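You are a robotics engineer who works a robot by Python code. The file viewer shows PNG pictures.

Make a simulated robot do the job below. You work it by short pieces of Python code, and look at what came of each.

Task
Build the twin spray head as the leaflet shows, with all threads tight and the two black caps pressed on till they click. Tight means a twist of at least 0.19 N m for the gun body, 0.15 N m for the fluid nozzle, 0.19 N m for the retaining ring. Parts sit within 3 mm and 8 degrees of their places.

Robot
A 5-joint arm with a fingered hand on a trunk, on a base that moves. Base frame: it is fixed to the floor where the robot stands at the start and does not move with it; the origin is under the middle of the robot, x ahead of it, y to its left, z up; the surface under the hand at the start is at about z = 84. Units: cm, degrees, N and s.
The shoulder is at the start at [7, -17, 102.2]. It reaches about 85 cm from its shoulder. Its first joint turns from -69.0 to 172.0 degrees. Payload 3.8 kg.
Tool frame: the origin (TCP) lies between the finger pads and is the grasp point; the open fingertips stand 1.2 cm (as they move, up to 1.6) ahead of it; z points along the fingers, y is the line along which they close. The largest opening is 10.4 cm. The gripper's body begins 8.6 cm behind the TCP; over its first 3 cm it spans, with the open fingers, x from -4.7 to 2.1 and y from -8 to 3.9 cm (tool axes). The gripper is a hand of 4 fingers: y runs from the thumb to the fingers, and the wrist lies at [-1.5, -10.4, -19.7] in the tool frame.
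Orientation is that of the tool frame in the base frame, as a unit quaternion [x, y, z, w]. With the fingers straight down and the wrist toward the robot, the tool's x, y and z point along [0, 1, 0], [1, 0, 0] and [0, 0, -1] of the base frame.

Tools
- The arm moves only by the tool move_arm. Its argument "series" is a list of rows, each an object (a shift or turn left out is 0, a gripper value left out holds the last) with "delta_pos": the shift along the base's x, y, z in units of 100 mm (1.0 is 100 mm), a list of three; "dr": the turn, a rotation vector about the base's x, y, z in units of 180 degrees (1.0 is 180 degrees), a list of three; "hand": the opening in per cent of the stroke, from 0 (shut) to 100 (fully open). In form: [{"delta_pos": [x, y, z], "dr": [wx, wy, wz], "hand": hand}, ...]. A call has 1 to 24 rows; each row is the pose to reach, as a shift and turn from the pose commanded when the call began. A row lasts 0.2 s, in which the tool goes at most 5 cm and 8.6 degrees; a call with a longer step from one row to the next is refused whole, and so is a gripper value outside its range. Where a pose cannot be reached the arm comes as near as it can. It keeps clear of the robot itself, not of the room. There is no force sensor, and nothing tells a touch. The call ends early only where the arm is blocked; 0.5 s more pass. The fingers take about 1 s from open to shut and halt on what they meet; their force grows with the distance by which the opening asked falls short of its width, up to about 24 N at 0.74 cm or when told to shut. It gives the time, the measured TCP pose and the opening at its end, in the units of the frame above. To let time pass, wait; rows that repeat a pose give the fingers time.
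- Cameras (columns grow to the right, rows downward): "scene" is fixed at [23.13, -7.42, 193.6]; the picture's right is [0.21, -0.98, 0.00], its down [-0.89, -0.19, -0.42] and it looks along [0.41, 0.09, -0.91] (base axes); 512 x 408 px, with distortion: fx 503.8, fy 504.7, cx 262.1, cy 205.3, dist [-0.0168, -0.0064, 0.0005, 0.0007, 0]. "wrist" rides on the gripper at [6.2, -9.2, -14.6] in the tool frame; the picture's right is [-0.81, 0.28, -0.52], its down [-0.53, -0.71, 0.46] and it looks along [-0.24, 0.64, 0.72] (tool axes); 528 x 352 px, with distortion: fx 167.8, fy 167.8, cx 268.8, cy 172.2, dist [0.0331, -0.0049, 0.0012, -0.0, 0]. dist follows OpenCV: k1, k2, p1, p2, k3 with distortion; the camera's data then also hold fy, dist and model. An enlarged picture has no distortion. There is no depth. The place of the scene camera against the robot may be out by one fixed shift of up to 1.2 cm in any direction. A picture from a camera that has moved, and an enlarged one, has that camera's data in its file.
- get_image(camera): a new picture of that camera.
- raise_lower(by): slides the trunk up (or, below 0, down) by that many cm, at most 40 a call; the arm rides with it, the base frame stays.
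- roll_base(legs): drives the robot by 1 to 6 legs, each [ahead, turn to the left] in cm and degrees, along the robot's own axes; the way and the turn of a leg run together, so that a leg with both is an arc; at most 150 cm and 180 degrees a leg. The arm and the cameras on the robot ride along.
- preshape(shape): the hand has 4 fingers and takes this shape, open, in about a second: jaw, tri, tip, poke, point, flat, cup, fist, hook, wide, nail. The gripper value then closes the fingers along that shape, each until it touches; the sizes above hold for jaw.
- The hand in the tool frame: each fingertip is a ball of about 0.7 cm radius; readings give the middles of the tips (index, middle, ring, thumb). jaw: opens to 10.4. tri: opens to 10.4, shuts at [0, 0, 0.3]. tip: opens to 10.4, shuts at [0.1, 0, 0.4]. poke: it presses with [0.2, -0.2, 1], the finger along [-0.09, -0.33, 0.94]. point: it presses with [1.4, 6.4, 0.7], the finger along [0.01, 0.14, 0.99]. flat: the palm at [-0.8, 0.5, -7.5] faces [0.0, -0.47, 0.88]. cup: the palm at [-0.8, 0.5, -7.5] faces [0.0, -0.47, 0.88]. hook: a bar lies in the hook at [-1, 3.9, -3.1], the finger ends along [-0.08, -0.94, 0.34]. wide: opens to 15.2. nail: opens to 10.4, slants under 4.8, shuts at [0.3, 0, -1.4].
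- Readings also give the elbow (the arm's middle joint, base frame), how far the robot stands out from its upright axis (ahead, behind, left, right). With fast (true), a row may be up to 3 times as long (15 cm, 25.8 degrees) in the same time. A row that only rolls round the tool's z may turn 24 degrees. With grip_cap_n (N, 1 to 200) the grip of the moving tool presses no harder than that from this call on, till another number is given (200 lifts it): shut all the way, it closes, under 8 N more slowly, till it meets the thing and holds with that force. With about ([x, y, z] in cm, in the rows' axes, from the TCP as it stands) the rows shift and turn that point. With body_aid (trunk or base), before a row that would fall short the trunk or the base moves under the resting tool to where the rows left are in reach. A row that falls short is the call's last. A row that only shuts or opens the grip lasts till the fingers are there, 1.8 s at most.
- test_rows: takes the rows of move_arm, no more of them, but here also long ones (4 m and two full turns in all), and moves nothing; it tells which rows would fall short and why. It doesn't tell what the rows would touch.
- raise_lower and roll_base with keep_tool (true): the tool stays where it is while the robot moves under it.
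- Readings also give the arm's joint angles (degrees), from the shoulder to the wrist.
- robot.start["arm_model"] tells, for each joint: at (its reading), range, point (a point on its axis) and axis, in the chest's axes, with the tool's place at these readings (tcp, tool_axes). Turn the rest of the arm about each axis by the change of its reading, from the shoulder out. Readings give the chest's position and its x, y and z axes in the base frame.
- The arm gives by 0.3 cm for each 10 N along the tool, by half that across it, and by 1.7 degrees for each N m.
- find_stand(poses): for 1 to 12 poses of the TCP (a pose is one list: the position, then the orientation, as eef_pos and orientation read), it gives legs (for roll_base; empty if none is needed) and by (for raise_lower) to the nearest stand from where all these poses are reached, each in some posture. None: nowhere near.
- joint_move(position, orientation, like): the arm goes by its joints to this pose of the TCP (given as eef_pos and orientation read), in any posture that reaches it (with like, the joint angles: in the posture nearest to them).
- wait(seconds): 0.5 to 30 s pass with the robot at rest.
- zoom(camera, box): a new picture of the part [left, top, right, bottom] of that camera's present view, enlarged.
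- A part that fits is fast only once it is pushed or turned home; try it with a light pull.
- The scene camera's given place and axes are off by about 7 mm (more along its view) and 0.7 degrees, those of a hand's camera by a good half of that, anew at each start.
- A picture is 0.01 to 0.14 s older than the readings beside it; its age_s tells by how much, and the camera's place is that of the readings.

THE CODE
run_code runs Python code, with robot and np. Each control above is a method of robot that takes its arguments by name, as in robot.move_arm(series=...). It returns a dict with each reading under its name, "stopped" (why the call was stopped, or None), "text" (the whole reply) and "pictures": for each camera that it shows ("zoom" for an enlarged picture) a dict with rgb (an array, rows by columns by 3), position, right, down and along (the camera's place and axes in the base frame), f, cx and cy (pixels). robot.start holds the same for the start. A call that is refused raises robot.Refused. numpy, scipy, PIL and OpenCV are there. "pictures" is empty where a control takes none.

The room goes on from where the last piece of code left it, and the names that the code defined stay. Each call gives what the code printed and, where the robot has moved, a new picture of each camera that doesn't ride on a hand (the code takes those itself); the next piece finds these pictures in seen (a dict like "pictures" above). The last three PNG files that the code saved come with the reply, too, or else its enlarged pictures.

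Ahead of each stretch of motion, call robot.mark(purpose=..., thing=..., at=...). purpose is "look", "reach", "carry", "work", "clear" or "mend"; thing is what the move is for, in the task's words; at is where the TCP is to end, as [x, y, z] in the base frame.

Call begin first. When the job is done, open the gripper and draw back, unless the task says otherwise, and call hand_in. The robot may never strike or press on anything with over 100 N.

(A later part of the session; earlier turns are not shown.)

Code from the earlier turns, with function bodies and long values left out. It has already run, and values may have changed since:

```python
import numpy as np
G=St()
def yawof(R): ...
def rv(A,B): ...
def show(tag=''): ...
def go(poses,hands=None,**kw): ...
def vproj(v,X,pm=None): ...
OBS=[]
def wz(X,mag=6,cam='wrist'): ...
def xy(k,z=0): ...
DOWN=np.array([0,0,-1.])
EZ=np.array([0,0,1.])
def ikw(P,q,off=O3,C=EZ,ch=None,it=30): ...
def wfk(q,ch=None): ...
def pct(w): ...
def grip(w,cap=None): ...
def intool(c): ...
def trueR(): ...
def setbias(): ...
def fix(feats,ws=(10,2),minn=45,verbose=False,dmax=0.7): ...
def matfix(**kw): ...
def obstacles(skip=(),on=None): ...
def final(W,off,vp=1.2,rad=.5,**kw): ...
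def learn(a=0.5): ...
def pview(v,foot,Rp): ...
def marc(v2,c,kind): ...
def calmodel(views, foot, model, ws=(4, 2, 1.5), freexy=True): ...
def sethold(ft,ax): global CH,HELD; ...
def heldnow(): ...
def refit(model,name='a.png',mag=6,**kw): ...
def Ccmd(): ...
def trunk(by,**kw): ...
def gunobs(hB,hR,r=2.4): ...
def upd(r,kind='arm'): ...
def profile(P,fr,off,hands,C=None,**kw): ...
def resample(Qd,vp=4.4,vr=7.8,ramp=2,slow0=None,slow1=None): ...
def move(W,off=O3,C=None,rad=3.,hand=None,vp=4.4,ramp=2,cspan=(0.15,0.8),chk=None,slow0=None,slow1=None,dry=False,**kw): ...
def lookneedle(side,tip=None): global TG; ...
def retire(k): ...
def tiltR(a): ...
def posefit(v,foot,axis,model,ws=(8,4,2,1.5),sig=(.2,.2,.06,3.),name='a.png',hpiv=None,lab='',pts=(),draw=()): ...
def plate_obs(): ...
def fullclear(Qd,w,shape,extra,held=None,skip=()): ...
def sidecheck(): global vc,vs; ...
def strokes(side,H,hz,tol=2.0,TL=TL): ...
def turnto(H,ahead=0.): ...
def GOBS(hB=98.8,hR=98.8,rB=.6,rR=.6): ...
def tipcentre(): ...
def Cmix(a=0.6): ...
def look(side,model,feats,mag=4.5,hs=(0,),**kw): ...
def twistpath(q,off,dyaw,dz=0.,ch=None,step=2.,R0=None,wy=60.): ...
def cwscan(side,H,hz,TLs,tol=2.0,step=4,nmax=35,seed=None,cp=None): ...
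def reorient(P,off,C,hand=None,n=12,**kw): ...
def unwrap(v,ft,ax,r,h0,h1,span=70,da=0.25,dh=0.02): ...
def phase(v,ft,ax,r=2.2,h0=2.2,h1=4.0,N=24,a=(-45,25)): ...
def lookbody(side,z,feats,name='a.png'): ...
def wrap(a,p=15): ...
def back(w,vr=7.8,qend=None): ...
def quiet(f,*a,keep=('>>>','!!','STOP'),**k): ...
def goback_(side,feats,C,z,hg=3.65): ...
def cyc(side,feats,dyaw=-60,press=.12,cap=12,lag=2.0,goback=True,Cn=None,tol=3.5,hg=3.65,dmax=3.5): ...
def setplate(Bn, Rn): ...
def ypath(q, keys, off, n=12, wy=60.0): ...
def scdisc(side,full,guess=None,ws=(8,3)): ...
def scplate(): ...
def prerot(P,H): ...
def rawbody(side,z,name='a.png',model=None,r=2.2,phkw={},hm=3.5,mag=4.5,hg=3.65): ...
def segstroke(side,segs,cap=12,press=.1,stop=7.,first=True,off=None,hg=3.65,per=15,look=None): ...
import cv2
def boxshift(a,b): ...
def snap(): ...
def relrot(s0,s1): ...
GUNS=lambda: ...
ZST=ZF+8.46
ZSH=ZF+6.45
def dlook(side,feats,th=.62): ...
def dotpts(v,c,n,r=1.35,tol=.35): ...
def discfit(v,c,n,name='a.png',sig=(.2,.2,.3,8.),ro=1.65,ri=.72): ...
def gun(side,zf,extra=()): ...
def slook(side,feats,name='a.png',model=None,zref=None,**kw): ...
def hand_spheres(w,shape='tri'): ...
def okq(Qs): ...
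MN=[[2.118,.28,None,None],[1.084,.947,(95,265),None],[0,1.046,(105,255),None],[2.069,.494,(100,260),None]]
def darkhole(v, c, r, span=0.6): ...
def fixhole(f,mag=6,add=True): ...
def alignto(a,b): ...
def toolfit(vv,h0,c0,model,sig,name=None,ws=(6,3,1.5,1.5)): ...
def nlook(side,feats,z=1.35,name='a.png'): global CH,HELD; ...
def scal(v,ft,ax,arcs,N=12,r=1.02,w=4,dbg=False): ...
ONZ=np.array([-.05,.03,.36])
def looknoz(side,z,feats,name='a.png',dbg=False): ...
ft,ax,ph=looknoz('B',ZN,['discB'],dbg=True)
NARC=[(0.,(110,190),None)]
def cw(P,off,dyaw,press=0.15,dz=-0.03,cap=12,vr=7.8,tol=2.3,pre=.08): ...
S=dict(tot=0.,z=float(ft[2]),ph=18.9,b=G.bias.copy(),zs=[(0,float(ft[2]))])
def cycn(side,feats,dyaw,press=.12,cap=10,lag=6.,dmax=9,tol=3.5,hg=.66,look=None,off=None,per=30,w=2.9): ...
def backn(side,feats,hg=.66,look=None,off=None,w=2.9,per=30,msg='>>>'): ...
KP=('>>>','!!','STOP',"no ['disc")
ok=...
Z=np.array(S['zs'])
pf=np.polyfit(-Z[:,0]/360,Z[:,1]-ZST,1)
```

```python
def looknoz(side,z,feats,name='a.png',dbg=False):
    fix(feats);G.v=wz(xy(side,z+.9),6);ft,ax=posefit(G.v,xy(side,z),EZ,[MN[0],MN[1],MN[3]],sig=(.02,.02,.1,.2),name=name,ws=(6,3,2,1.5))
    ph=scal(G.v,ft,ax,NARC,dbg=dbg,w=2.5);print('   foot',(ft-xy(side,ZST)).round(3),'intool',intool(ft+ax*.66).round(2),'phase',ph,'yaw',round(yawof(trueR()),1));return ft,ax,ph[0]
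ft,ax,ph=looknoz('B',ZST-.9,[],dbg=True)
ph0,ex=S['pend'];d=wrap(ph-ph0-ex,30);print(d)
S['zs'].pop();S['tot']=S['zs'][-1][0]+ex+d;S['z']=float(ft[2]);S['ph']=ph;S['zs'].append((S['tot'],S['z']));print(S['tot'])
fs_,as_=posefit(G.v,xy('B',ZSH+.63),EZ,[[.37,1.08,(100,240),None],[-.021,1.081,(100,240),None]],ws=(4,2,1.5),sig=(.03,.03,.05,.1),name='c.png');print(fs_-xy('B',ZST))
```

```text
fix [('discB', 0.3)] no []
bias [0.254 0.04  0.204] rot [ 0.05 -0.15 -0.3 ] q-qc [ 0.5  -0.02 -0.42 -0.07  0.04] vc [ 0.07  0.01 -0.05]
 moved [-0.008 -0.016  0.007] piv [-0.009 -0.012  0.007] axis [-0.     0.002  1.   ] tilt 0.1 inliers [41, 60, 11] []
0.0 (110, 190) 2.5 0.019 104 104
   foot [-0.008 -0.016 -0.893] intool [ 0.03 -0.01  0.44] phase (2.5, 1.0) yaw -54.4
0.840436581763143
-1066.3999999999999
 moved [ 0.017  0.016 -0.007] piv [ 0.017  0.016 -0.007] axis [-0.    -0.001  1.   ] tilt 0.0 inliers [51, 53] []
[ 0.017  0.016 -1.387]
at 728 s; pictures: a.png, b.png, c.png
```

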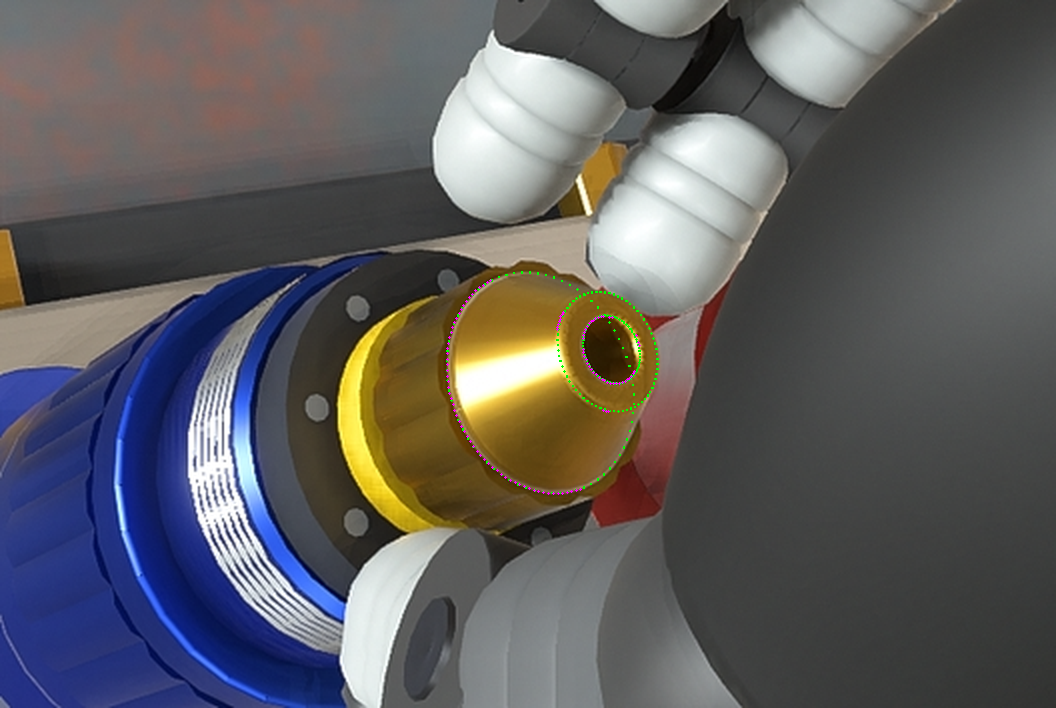

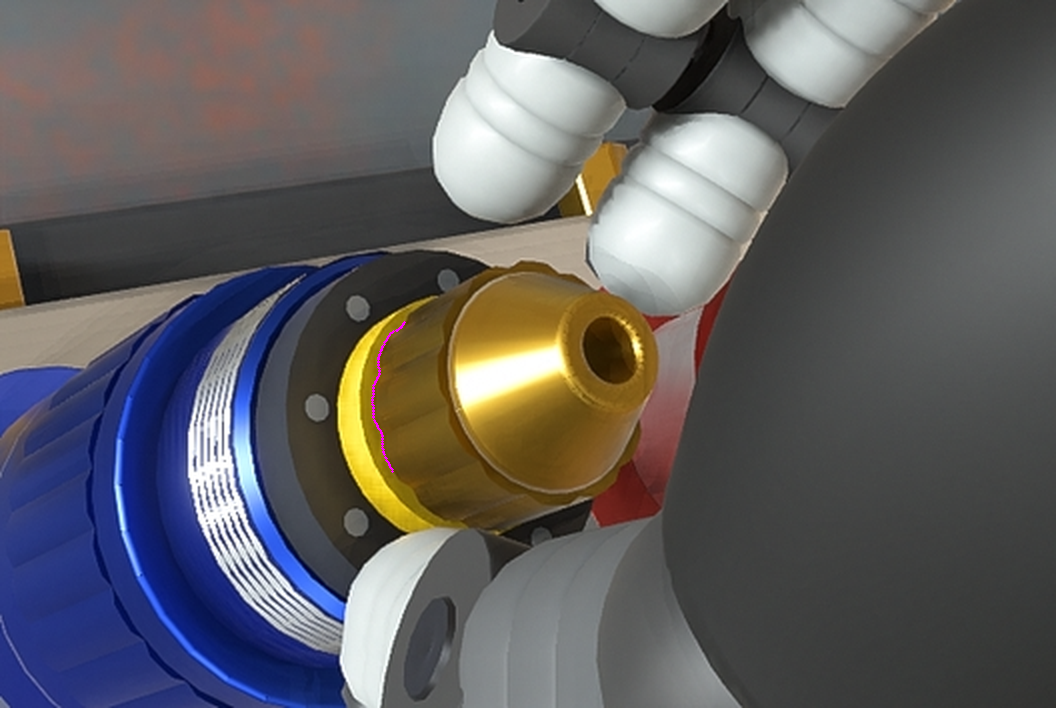

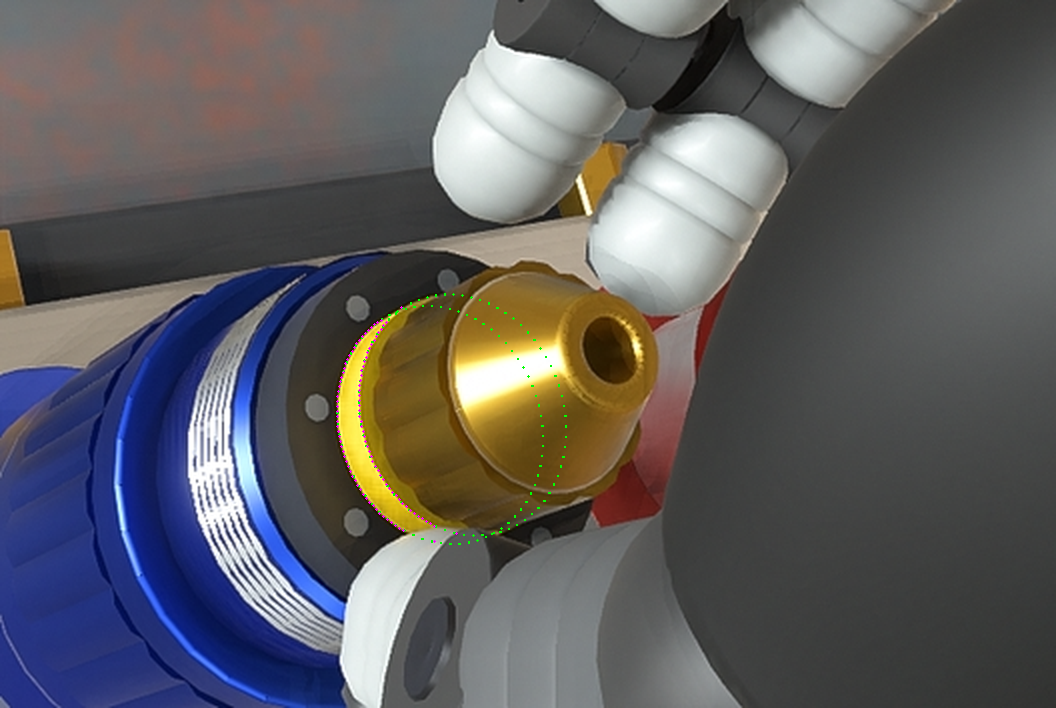

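```python
for i in range(4):
    S['z']=ZST-.585+S['tot']/360*.104
    ok=quiet(cycn,'B',['discB'],-80,cap=8,press=.08,tol=3.9,keep=KP)
    if not ok: break
print(ok)
```

```text
>>> exp -73.4 devend -0.7 lag -0.13 it [-0.1   0.1   0.38] tips [ 0.94 -0.94 -0.07] | dev -0.3 tot -1140 z -0.957 t 736
>>> exp -73.7 devend -11.6 lag -0.11 it [-0.07  0.12  0.29] tips [ 0.93 -0.88  0.02] | dev -0.8 tot -1215 z -0.962 t 744
>>> exp -73.8 devend -2.2 lag -0.41 it [-0.06  0.04  0.3 ] tips [ 0.95 -0.91  0.03] | dev 2.2 tot -1286 z -0.969 t 751
>>> exp -73.5 devend -2.2 lag -0.24 it [0.05 0.03 0.28] tips [ 0.88 -0.96 -0.01] | dev -0.4 tot -1360 z -1.022 t 759
True
at 759 s; pictures: scene, b.png, a.png
```

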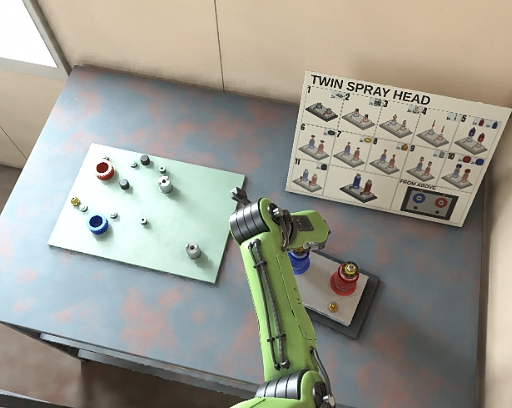

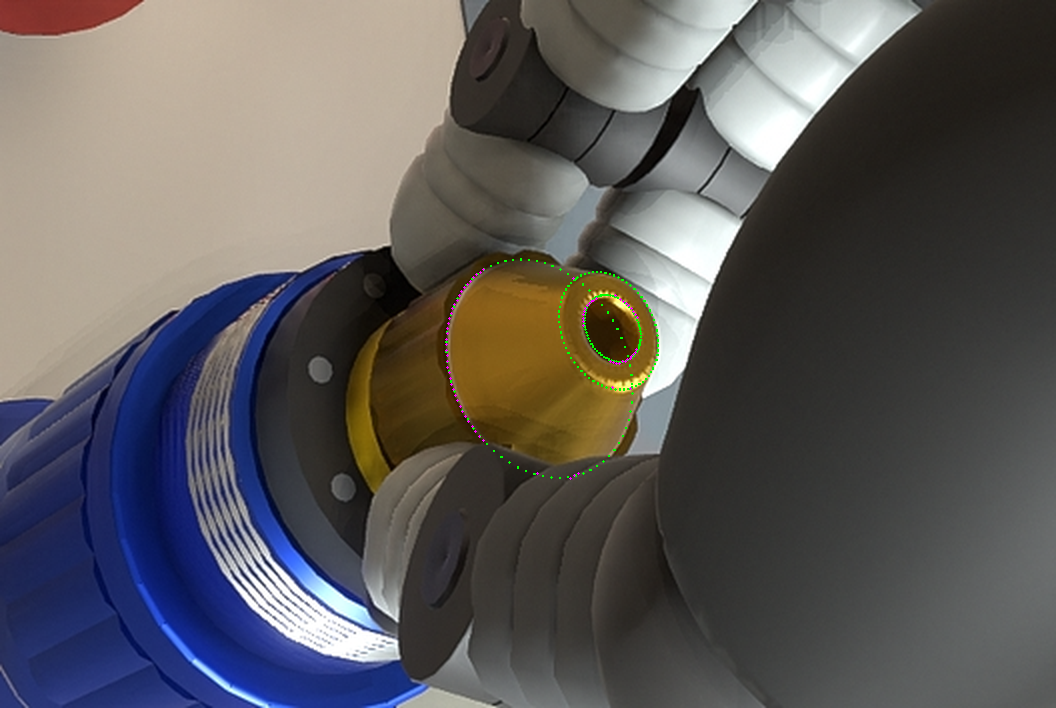

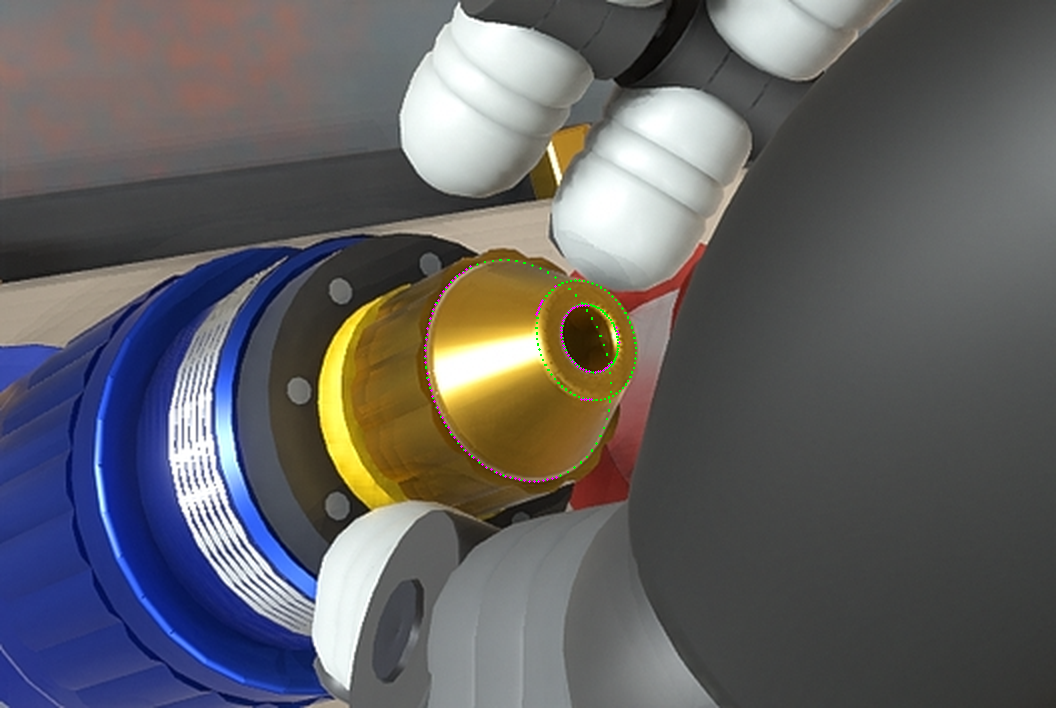

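```python
import inspect
def rawnoz(side):
    def f():
        fix(['discB','discR']);G.v=wz(xy(side,S['z']+.9),6)
        ft,ax=quiet(posefit,G.v,xy(side,S['z']),EZ,[MN[0],MN[1],MN[3]],sig=(.04,.04,.1,.2),name='a.png',ws=(6,3,2,1.5))
        ph=scal(G.v,ft,ax,NARC,w=2.5);print('   foot',(ft-xy(side,ZST)).round(3));return ft,ax,ph,intool(ft+ax*.66)
    return f
S['dp']=np.zeros(2)
robot.mark(purpose='work',thing='fluid nozzle',at=[float(x) for x in xy('B',S['z']+1.0)])
r=segstroke('B',[22,12,12],20,off=ONZ,hg=.66,per=30,look=rawnoz('B'),stop=11.)
print(r)
```

```text
fix [('discB', 0.3)] no ['discR']
bias [0.387 0.086 0.161] rot [ 0.21  0.13 -0.24] q-qc [ 0.8  -0.04 -0.86  0.05 -0.18] vc [-0.02 -0.08  0.08]
   foot [-0.029 -0.036 -1.058]
at 22 hand -21.1 slip 1.6 sum 1.6 tot -1380 q 1.0 intool [-0.2   0.04  0.29] plate [0. 0.] lag -0.16 -0.24 dq [ 0.8 -0.  -0.9  0.  -0.2] tips [ 0.81  1.08 -1.    1.23 -0.04 -1.44]
fix [('discB', 0.2)] no ['discR']
bias [0.386 0.046 0.196] rot [ 0.22 -0.17 -0.39] q-qc [ 0.79  0.01 -0.77  0.24  0.03] vc [-0.04  0.03  0.01]
   foot [-0.035 -0.038 -1.065]
at 34 hand -12.2 slip 10.7 sum 12.3 tot -1381 q 1.0 intool [-0.19  0.03  0.32] plate [0. 0.] lag -0.35 -0.39 dq [ 0.8  0.  -0.8  0.2  0. ] tips [ 0.81  1.08 -1.    1.23 -0.04 -1.44]
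True
at 763 s; pictures: scene, a.png
```

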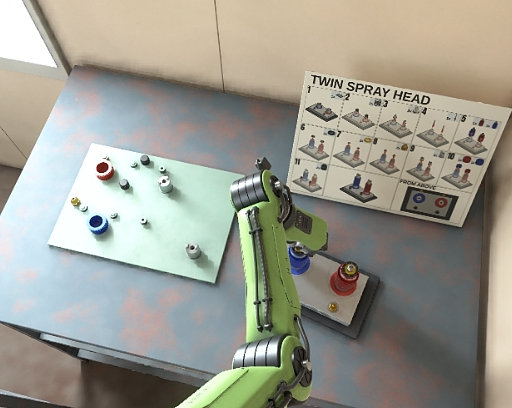

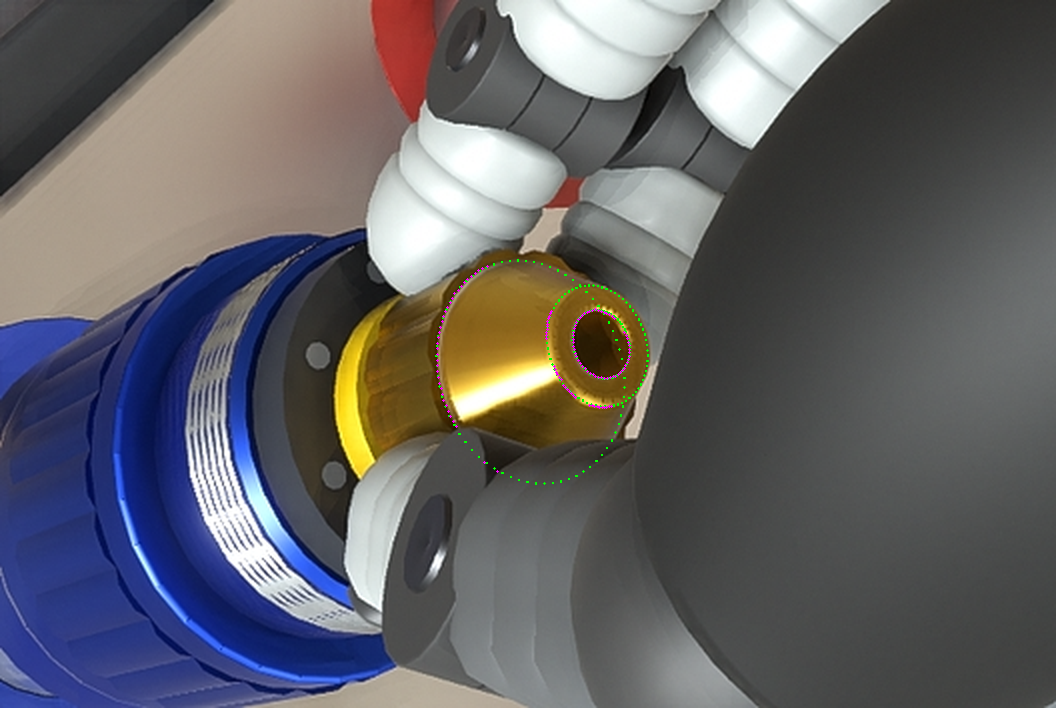

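```python
print(G.st['text'][:900])
r=segstroke('B',[11],24,first=False,off=ONZ,hg=.66,per=30,look=rawnoz('B'),stop=11.)
print(r)
```

```text
time_s: 762.7
eef_pos: [60.83, -6.63, 98.05]
orientation: [0.999, 0.022, -0.024, -0.042]
opening: 1.41
shape: tri
fingertips: [[0.81, 1.08, 0.3], [-1.0, 1.23, 0.28], [-2.51, -0.45, -6.62], [-0.04, -1.44, 0.24]]
joint angles: [14.7, 31.6, 0.0, 73.4, 0.0, -101.2, 102.8]
elbow: [32.47, -6.05, 120.86]
joints allow a turn about the tool's z of: [20.0, 0.0]
trunk travel left (down, up): [-93.6, 0.4]
robot x, y, heading: [1.25, 16.79, 28.0]
stands out: [54.1, 27.2, 30.9, 53.7]
chest position: [1.19, 16.66, 148.28]
chest axes: [[0.883, 0.4694, -0.0006], [-0.4694, 0.883, 0.0002], [0.0006, 0.0001, 1.0]]
fix [('discB', 0.3), ('discR', 0.3)] no []
bias [0.33  0.054 0.199] rot [ 0.18  0.09 -0.42] q-qc [ 0.98  0.   -1.26  0.27 -0.06] vc [ 0.06 -0.06  0.04]
   foot [-0.05  -0.028 -1.061]
at 45 hand -11.1 slip 2.2 sum 14.5 tot -1390 q 1.0 intool [-0.16  0.06  0.32] plate [0. 0.] lag -0.45 -0.42 dq [ 1.   0.  -1.3  0.3 -0.1] tips [ 0.9   1.   -0.77  1.32 -0.04 -1.44]
False
at 764 s; pictures: scene, a.png
```

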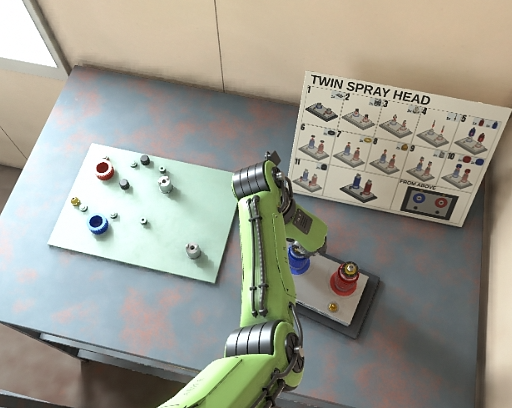

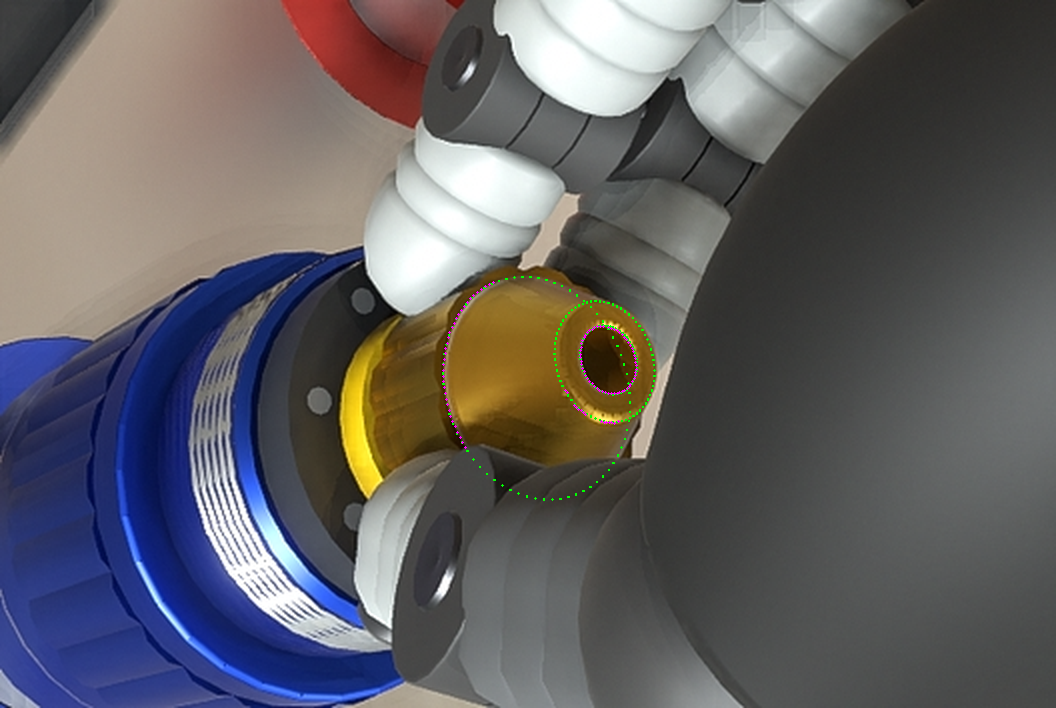

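```python
r=segstroke('B',[11,11],24,first=False,off=ONZ,hg=.66,per=30,look=rawnoz('B'),stop=11.)
print(r)
```

```text
fix [('discB', 0.3), ('discR', 0.2)] no []
bias [0.317 0.078 0.191] rot [ 0.33  0.08 -0.22] q-qc [ 0.74 -0.06 -0.89  0.23 -0.16] vc [-0.04  0.03  0.13]
   foot [-0.055 -0.029 -1.05 ]
at 56 hand -10.7 slip -1.3 sum 13.2 tot -1402 q 1.0 intool [-0.16  0.11  0.29] plate [0. 0.] lag -0.06 -0.22 dq [ 0.7 -0.1 -0.9  0.2 -0.2] tips [ 0.88  0.87 -0.92  1.38  0.01 -1.14]
fix [('discB', 0.4), ('discR', 0.2)] no []
bias [0.162 0.034 0.253] rot [ 0.02  0.06 -0.16] q-qc [ 0.39  0.09 -0.37  0.05 -0.03] vc [0.11 0.02 0.01]
   foot [-0.065 -0.008 -1.079]
at 67 hand -11.2 slip 12.0 sum 25.2 tot -1401 q 1.0 intool [-0.05  0.01  0.39] plate [0. 0.] lag -0.17 -0.16 dq [ 0.4  0.1 -0.4  0.  -0. ] tips [ 0.91  0.68 -0.83  1.1  -0.24 -1.16]
True
at 766 s; pictures: scene, a.png
```

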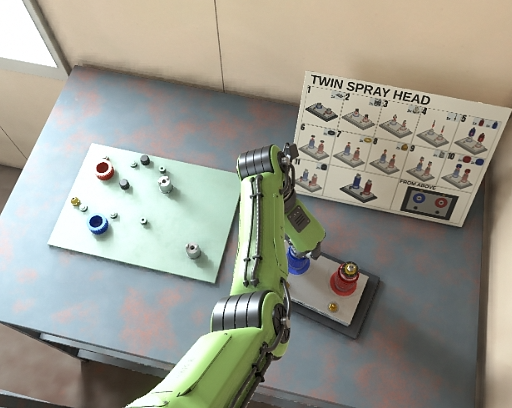

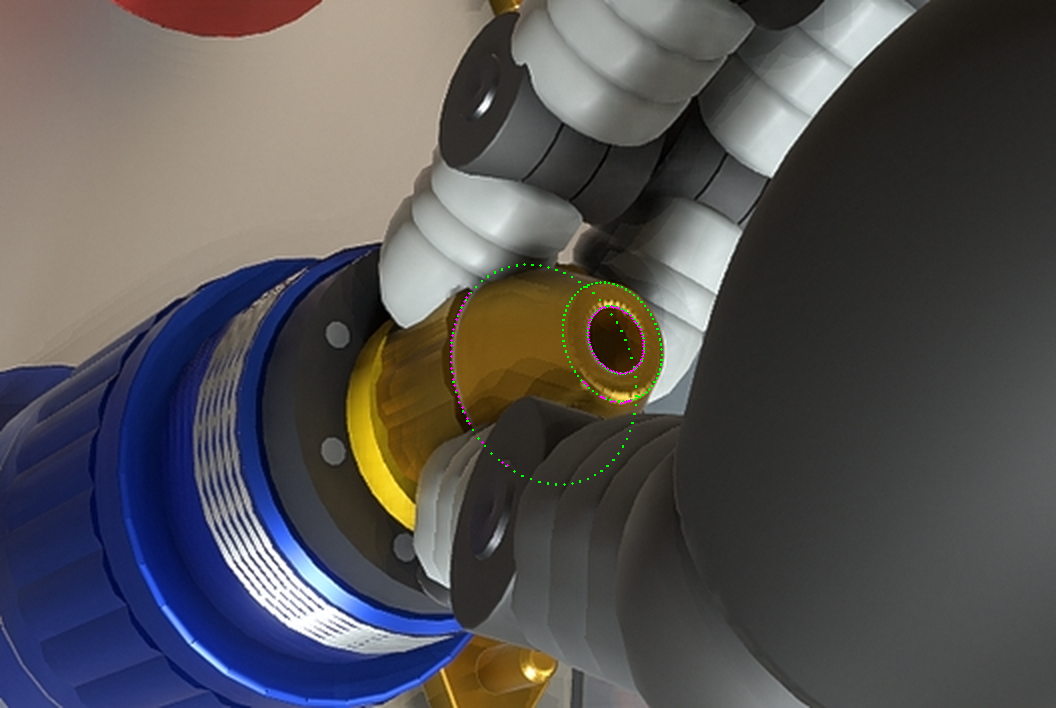

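```python
print(G.st['text'][:400])
from PIL import Image
Image.fromarray(np.asarray(G.full['rgb'])).resize((1056,704),Image.LANCZOS).save('c.png')
s0=snap()
print(MN,NARC)
```

```text
time_s: 765.6
eef_pos: [60.65, -6.71, 98.05]
orientation: [0.965, -0.262, -0.021, -0.019]
opening: 0.67
shape: tri
fingertips: [[0.91, 0.68, 0.31], [-0.83, 1.1, 0.31], [-2.51, -0.45, -6.62], [-0.24, -1.16, 0.17]]
joint angles: [27.6, 29.2, 0.0, 53.3, 0.0, -109.7, 127.0]
elbow: [37.52, -2.19, 123.51]
joints allow a turn about the tool's z of: [0.0, 0.0]
trunk travel left (down, up): [-93.6, 0.4]
ro
[[2.118, 0.28, None, None], [1.084, 0.947, (95, 265), None], [0, 1.046, (105, 255), None], [2.069, 0.494, (100, 260), None]] [(0.0, (110, 190), None)]
at 766 s; pictures: c.png
```

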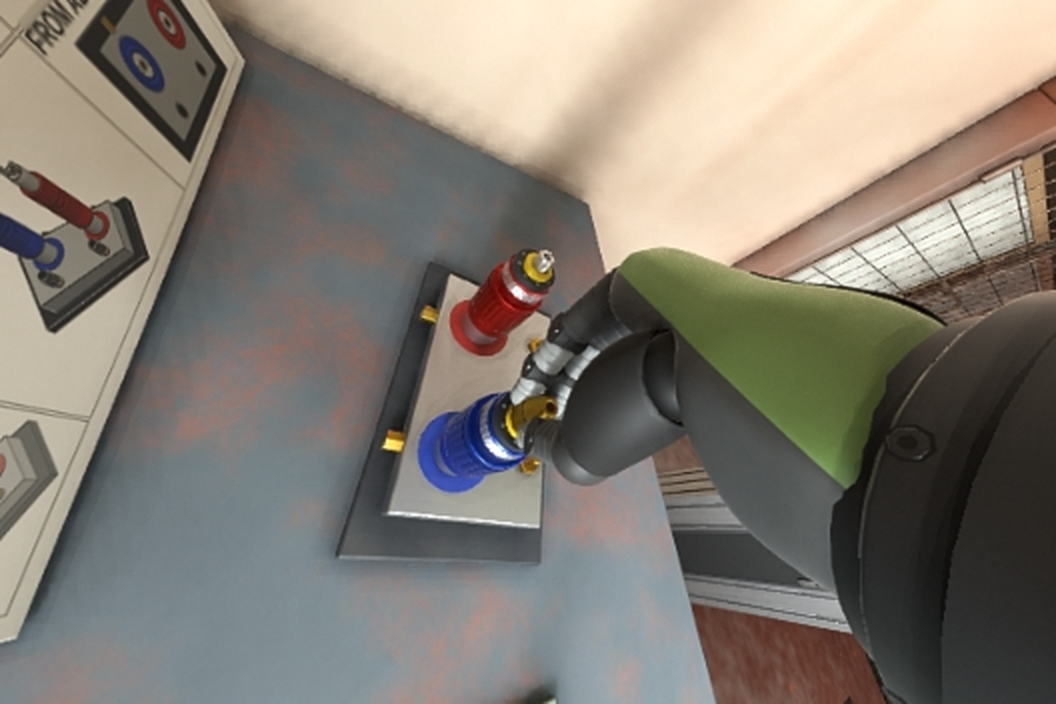

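```python
grip(pct(2.9))
s1=snap();x=relrot(s0,s1);print('torque',x[2]/1.7)
ft,ax,ph,it=rawnoz('B')();print(ph,S['ph'],it)
```

```text
opening 2.94 [[0.91, 2.21, 0.4], [-0.8, 2.21, 0.48], [-2.48, -0.76, -5.57], [-0.19, -2.26, 0.32]]
rot [ 0.353 -0.075  0.   ] +- [0.011 0.009 0.005] tcp shift [ 0.126  0.1   -0.122] inl [29, 8, 13, 41, 15, 44, 42, 24] of 224 | readings [ 0.47 -0.01 -0.01] [ 0.37 -0.03 -0.12] [ 0.    0.09 -0.05]
torque 0.00013150966313704005
fix [('discB', 0.3), ('discR', 0.2)] no []
bias [0.303 0.129 0.158] rot [ 0.4   0.02 -0.27] q-qc [ 0.89 -0.01 -1.27  0.55 -0.13] vc [ 0.02  0.01 -0.05]
   foot [-0.046 -0.016 -1.064]
(29.0, 1.0) 27.7 [-0.104  0.164  0.275]
at 767 s; pictures: scene, a.png
```

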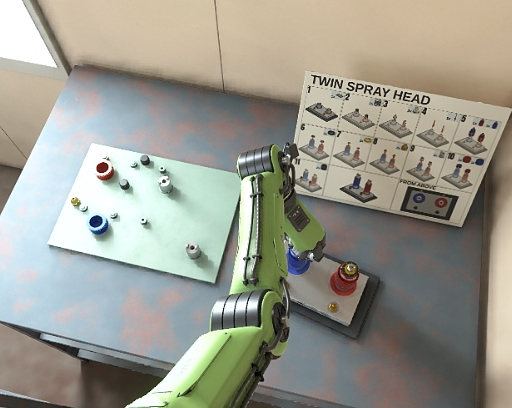

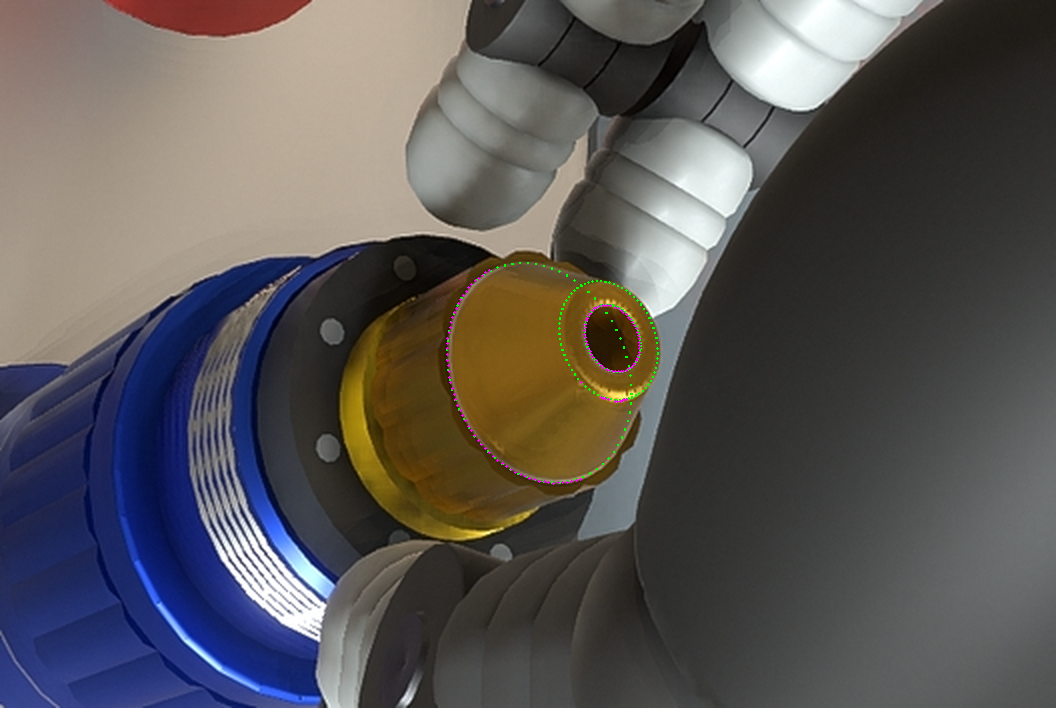

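```python
print(type(G.log),len(G.log));print(G.log[-1] if not isinstance(G.log[-1],dict) else {k:(v if k!='text' else '') for k,v in G.log[-1].items()})
for arcs in ([(0.,(110,190),None)],[(0.,(190,260),None)],[(0.,(110,260),None)],[(1.0,(250,340),None)],[(1.0,(20,100),None)]):
    try: print(arcs,scal(G.v,ft,ax,arcs,w=2.5,dbg=True))
    except Exception as e: print(e)
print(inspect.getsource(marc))
```

```text
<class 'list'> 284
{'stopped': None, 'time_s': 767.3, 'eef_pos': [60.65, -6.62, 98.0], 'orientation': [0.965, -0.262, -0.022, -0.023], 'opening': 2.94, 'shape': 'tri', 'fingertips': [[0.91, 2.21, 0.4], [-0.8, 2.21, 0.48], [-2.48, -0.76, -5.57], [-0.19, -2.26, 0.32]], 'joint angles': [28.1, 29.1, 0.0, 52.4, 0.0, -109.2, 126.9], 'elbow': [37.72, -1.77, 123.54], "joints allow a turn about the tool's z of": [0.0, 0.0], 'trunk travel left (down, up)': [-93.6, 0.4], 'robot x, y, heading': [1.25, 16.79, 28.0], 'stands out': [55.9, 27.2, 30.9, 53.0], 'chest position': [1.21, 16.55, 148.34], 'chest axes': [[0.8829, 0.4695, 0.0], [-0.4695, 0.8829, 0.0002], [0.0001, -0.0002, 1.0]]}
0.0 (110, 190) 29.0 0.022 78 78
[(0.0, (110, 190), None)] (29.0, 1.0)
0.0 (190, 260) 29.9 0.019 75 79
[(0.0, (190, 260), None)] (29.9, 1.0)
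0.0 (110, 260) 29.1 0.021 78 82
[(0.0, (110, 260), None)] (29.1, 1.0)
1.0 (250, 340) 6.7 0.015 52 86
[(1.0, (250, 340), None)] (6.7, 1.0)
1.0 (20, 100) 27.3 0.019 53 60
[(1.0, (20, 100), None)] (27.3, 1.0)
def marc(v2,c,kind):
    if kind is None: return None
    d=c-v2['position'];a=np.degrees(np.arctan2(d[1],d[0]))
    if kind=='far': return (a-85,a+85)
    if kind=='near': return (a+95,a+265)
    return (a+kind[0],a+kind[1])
at 767 s; pictures: b.png
```

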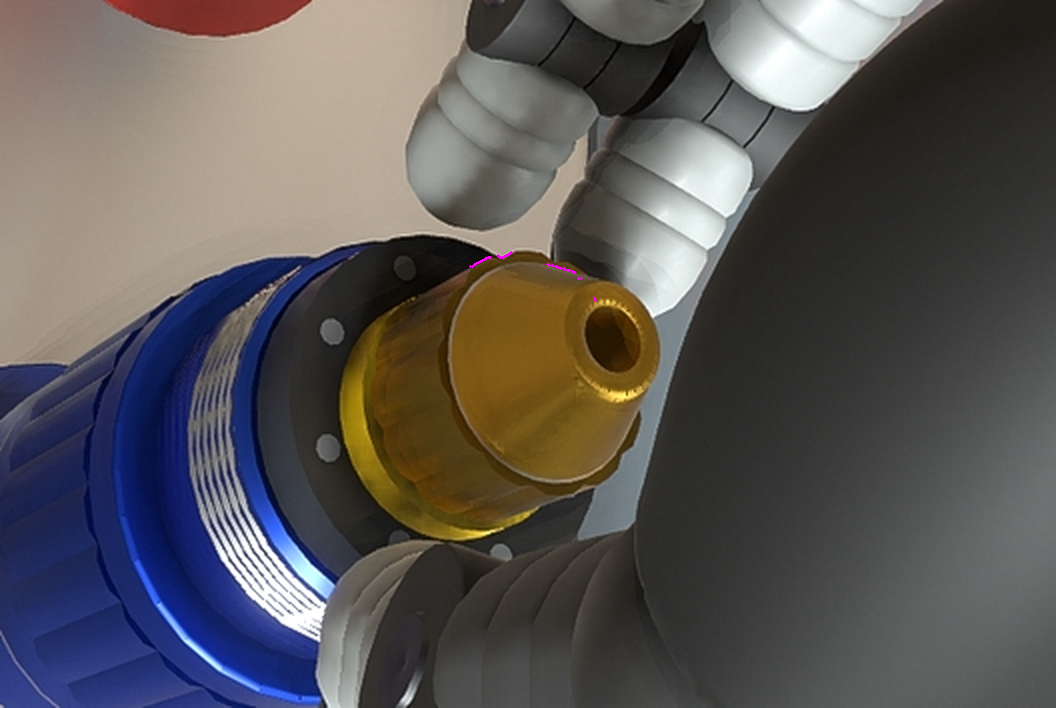

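```python
for o in OBS[-12:]: print(o['f'],o['v']['key'],[k for k in o['v'].keys()],np.shape(o['v'].get('rgb')))
for i in range(250,284):
    l=G.log[i]
    print(i,l['time_s'],l['opening'],np.array(l['fingertips'])[[0,1,3]].ravel(),l['eef_pos'])
```

```text
discB 277 ['position', 'right', 'down', 'along', 'f', 'cx', 'cy', 'age_s', 'rgb', 'cam', 'key', 'M', 'sm'] (354, 528, 3)
discB 278 ['position', 'right', 'down', 'along', 'f', 'cx', 'cy', 'age_s', 'rgb', 'cam', 'key', 'M', 'sm'] (354, 528, 3)
discB 279 ['position', 'right', 'down', 'along', 'f', 'cx', 'cy', 'age_s', 'rgb', 'cam', 'key', 'M', 'sm'] (354, 528, 3)
discB 280 ['position', 'right', 'down', 'along', 'f', 'cx', 'cy', 'age_s', 'rgb', 'cam', 'key', 'M', 'sm'] (354, 528, 3)
discB 281 ['position', 'right', 'down', 'along', 'f', 'cx', 'cy', 'age_s', 'rgb', 'cam', 'key', 'M', 'sm'] (354, 528, 3)
discR 281 ['position', 'right', 'down', 'along', 'f', 'cx', 'cy', 'age_s', 'rgb', 'cam', 'key', 'M', 'sm'] (354, 528, 3)
discB 282 ['position', 'right', 'down', 'along', 'f', 'cx', 'cy', 'age_s', 'rgb', 'cam', 'key', 'M', 'sm'] (354, 528, 3)
discR 282 ['position', 'right', 'down', 'along', 'f', 'cx', 'cy', 'age_s', 'rgb', 'cam', 'key', 'M', 'sm'] (354, 528, 3)
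discB 283 ['position', 'right', 'down', 'along', 'f', 'cx', 'cy', 'age_s', 'rgb', 'cam', 'key', 'M', 'sm'] (354, 528, 3)
discR 283 ['position', 'right', 'down', 'along', 'f', 'cx', 'cy', 'age_s', 'rgb', 'cam', 'key', 'M', 'sm'] (354, 528, 3)
discB 284 ['position', 'right', 'down', 'along', 'f', 'cx', 'cy', 'age_s', 'rgb', 'cam', 'key', 'M', 'sm'] (354, 528, 3)
discR 284 ['position', 'right', 'down', 'along', 'f', 'cx', 'cy', 'age_s', 'rgb', 'cam', 'key', 'M', 'sm'] (354, 528, 3)
250 653.3 1.45 [ 0.87  1.13  0.31 -0.89  1.34  0.37 -0.01 -1.45  0.2 ] [60.79, -6.74, 98.32]
251 657.0 3.12 [ 0.9   2.04  0.43 -0.95  2.14  0.34 -0.01 -2.23  0.18] [60.82, -6.49, 98.5]
252 660.5 1.42 [ 0.85  1.05  0.43 -0.84  1.47  0.38 -0.09 -1.58  0.28] [60.7, -6.7, 98.4]
253 664.4 2.96 [ 0.98  2.23  0.38 -0.95  2.16  0.48 -0.03 -2.27  0.21] [60.79, -6.68, 98.38]
254 668.8 1.24 [ 0.88  1.16  0.51 -0.91  1.24  0.31 -0.01 -1.59  0.23] [60.69, -6.71, 98.35]
255 672.7 3.11 [ 0.87  2.2   0.42 -0.96  2.03  0.4   0.04 -2.33  0.36] [60.74, -6.65, 98.35]
256 676.5 1.41 [ 0.91  1.18  0.36 -0.92  1.22  0.45 -0.03 -1.47  0.31] [60.77, -6.65, 98.19]
257 681.0 2.92 [ 0.8   2.09  0.41 -0.94  2.08  0.39 -0.01 -2.15  0.33] [60.57, -6.66, 98.56]
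258 684.3 1.37 [ 0.85  1.19  0.38 -0.9   1.32  0.48 -0.07 -1.54  0.29] [60.71, -6.61, 98.38]
259 688.1 3.01 [ 0.92  2.2   0.35 -0.88  2.2   0.39  0.03 -2.35  0.34] [60.82, -6.61, 98.4]
260 692.3 1.27 [ 0.9   1.21  0.43 -0.92  1.32  0.33  0.07 -1.61  0.27] [60.73, -6.6, 98.29]
261 696.1 3.04 [ 0.86  2.26  0.37 -0.86  2.22  0.43 -0.02 -2.38  0.31] [60.71, -6.49, 98.38]
262 699.9 1.48 [ 0.9   1.15  0.39 -0.92  1.22  0.42 -0.01 -1.5   0.1 ] [60.74, -6.69, 98.24]
263 703.9 2.95 [ 0.88  2.03  0.39 -0.81  2.1   0.4  -0.06 -2.23  0.3 ] [60.73, -6.58, 98.23]
264 707.8 1.25 [ 0.91  1.25  0.37 -0.95  1.31  0.33 -0.04 -1.51  0.28] [60.75, -6.63, 98.19]
265 711.5 2.97 [ 0.92  2.07  0.37 -0.87  2.17  0.39  0.   -2.25  0.28] [60.86, -6.43, 98.19]
266 715.2 1.29 [ 0.87  1.28  0.43 -0.91  1.33  0.35  0.13 -1.47  0.3 ] [60.81, -6.71, 98.23]
267 719.6 2.82 [ 0.92  2.31  0.4  -0.88  2.13  0.45  0.   -2.27  0.3 ] [60.61, -6.75, 98.19]
268 723.6 1.07 [ 0.85  1.29  0.37 -0.96  1.36  0.4  -0.06 -1.46  0.29] [60.73, -6.68, 98.23]
269 727.5 2.83 [ 0.94  2.21  0.44 -0.92  2.19  0.35  0.02 -2.21  0.32] [60.76, -6.63, 98.34]
270 731.4 1.32 [ 0.94  1.19  0.44 -0.94  1.32  0.38 -0.07 -1.5   0.33] [60.73, -6.55, 98.17]
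271 735.5 2.83 [ 0.96  2.19  0.41 -0.91  2.24  0.39  0.02 -2.32  0.37] [60.68, -6.52, 98.33]
272 739.4 1.37 [ 0.93  1.15  0.34 -0.88  1.51  0.44  0.02 -1.37  0.29] [60.76, -6.59, 98.09]
273 743.5 2.81 [ 0.76  2.19  0.38 -0.78  2.09  0.41  0.06 -2.34  0.24] [60.68, -6.52, 98.19]
274 747.5 1.36 [ 0.95  1.24  0.39 -0.91  1.33  0.39  0.03 -1.54  0.34] [60.68, -6.6, 98.19]
275 751.4 2.97 [ 0.91  2.05  0.39 -0.85  2.18  0.42 -0.01 -2.33  0.3 ] [60.55, -6.62, 98.27]
276 755.5 1.3 [ 0.88  1.17  0.4  -0.96  1.3   0.35 -0.01 -1.5   0.18] [60.71, -6.6, 98.11]
277 759.4 3.14 [ 0.93  2.19  0.27 -0.88  2.18  0.21 -0.05 -2.21  0.27] [60.89, -6.62, 98.23]
278 761.6 1.46 [ 0.81  1.08  0.3  -1.    1.23  0.28 -0.04 -1.44  0.24] [60.81, -6.58, 98.05]
279 762.7 1.41 [ 0.81  1.08  0.3  -1.    1.23  0.28 -0.04 -1.44  0.24] [60.83, -6.63, 98.05]
280 763.9 1.38 [ 0.9   1.    0.33 -0.77  1.32  0.23 -0.04 -1.44  0.24] [60.83, -6.62, 98.03]
281 764.8 1.33 [ 0.88  0.87  0.33 -0.92  1.38  0.32  0.01 -1.14  0.13] [60.83, -6.57, 98.01]
282 765.6 0.67 [ 0.91  0.68  0.31 -0.83  1.1   0.31 -0.24 -1.16  0.17] [60.65, -6.71, 98.05]
283 767.3 2.94 [ 0.91  2.21  0.4  -0.8   2.21  0.48 -0.19 -2.26  0.32] [60.65, -6.62, 98.0]
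at 767 s; pictures: none, as the robot has not moved
```

```python
vs={o['v']['key']:o['v'] for o in OBS if o['f']=='discB' and o['v']['key']>=277}
ims=[np.asarray(vs[k]['rgb'])[:352] for k in sorted(vs)]
Image.fromarray(np.concatenate([np.concatenate(ims[i:i+2],1) for i in range(0,8,2)],0)).save('c.png')
```

```text
at 767 s; pictures: c.png
```

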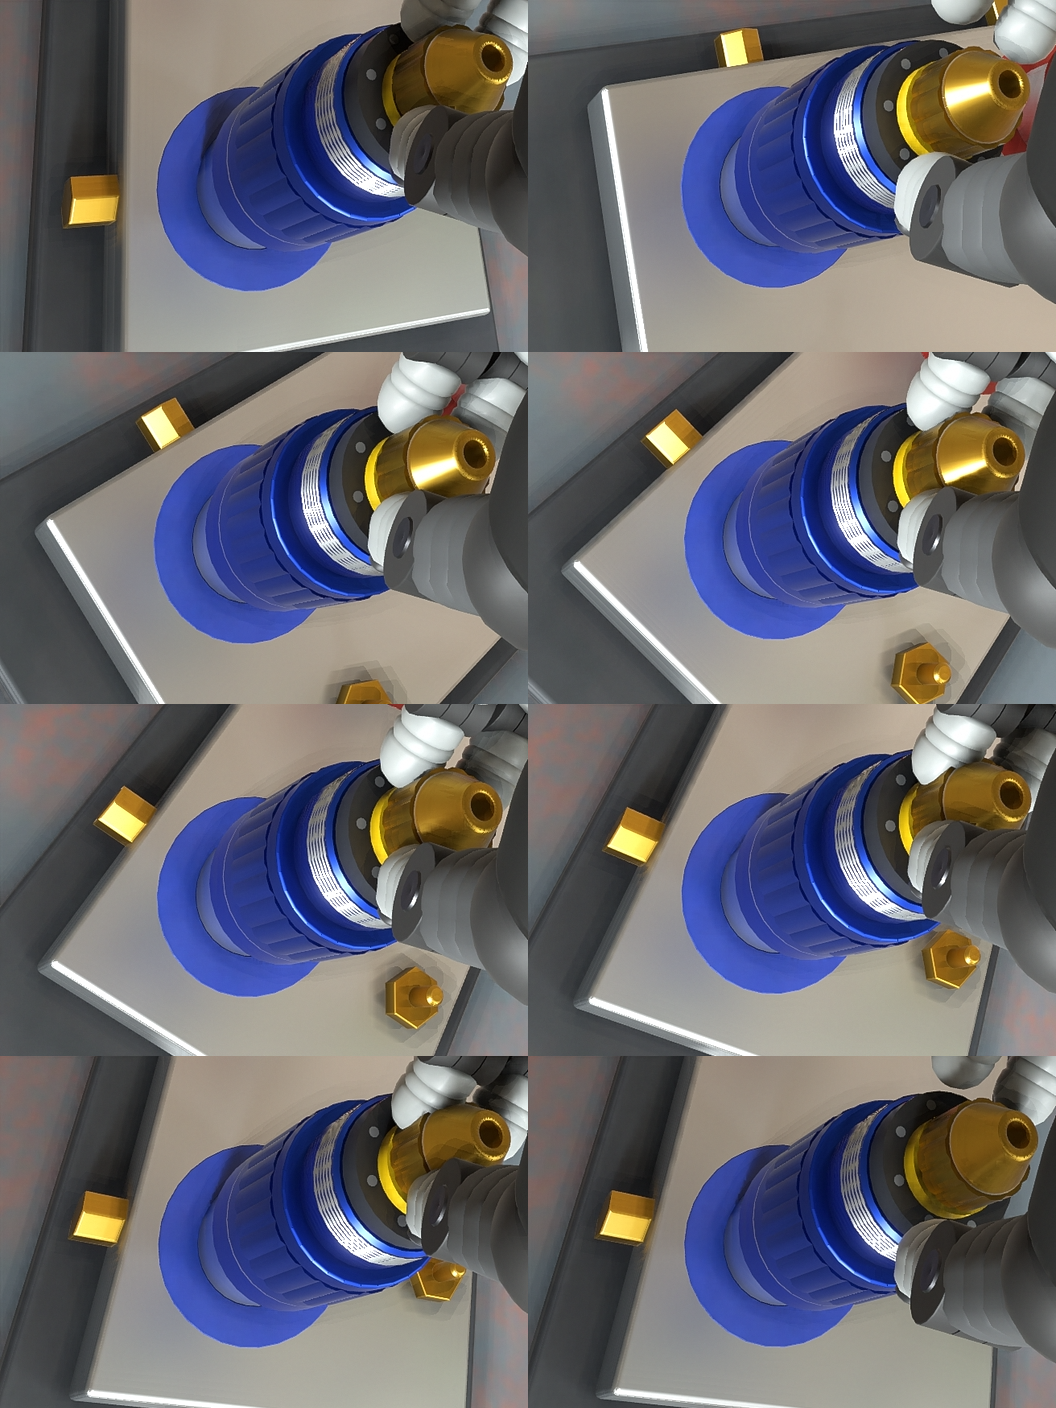

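```python
def unroll(v,ft,r=1.03,h0=-.25,h1=1.35,a0=0,a1=360,sc=4):
    a=np.radians(np.arange(a0,a1,1/sc));h=np.linspace(h1,h0,120)
    X=np.stack([ft[0]+r*np.cos(a)[None]+0*h[:,None],ft[1]+r*np.sin(a)[None]+0*h[:,None],ft[2]+h[:,None]+0*a[None]],-1)
    U=vproj(v,X.reshape(-1,3)).reshape(len(h),len(a),2).astype(np.float32)
    return cv2.remap(np.asarray(v['rgb']),U[...,0],U[...,1],cv2.INTER_CUBIC)
strips=[]
for k in sorted(vs):
    v=vs[k];f_,a_=quiet(posefit,v,xy('B',ZST-1.05),EZ,[MN[0],MN[1],MN[3]],sig=(.05,.05,.03,.2),name=None,ws=(6,3,2,1.5))
    d=v['position']-f_;az=np.degrees(np.arctan2(d[1],d[0]))
    print(k,(f_-xy('B',ZST)).round(2),round(az),[scal(v,f_,a_,[arc],w=2.2) for arc in[(0.,(110,190),None),(1.05,(120,200),None)]])
    s=unroll(v,f_,a0=30,a1=240,sc=5).astype(float);s=np.clip((s/255)**.7*280,0,255).astype(np.uint8).copy()
    for a in range(30,240,30): cv2.line(s,((a-30)*5,0),((a-30)*5,10),(0,255,0),1)
    strips.append(s)
Image.fromarray(np.concatenate(strips,0)).save('c.png')
```

```text
277 [-0.06 -0.01 -1.05] 10 [(6.7, 1.0), (7.6, 1.0)]
278 [-0.02 -0.03 -1.05] 86 [(8.1, 1.0), (7.7, 1.0)]
279 [-0.02 -0.03 -1.05] 63 [(20.7, 1.0), (29.2, 1.0)]
280 [-0.03 -0.03 -1.06] 50 [(17.5, 1.0), (17.5, 1.0)]
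281 [-0.04 -0.02 -1.06] 40 [(8.6, 1.0), (8.1, 1.0)]
282 [-0.05 -0.03 -1.06] 30 [(26.7, 1.0), (25.9, 1.0)]
283 [-0.05 -0.   -1.06] 21 [(27.3, 1.0), (27.2, 1.0)]
284 [-0.04 -0.01 -1.05] 21 [(27.7, 1.0), (28.1, 1.0)]
at 767 s; pictures: c.png
```

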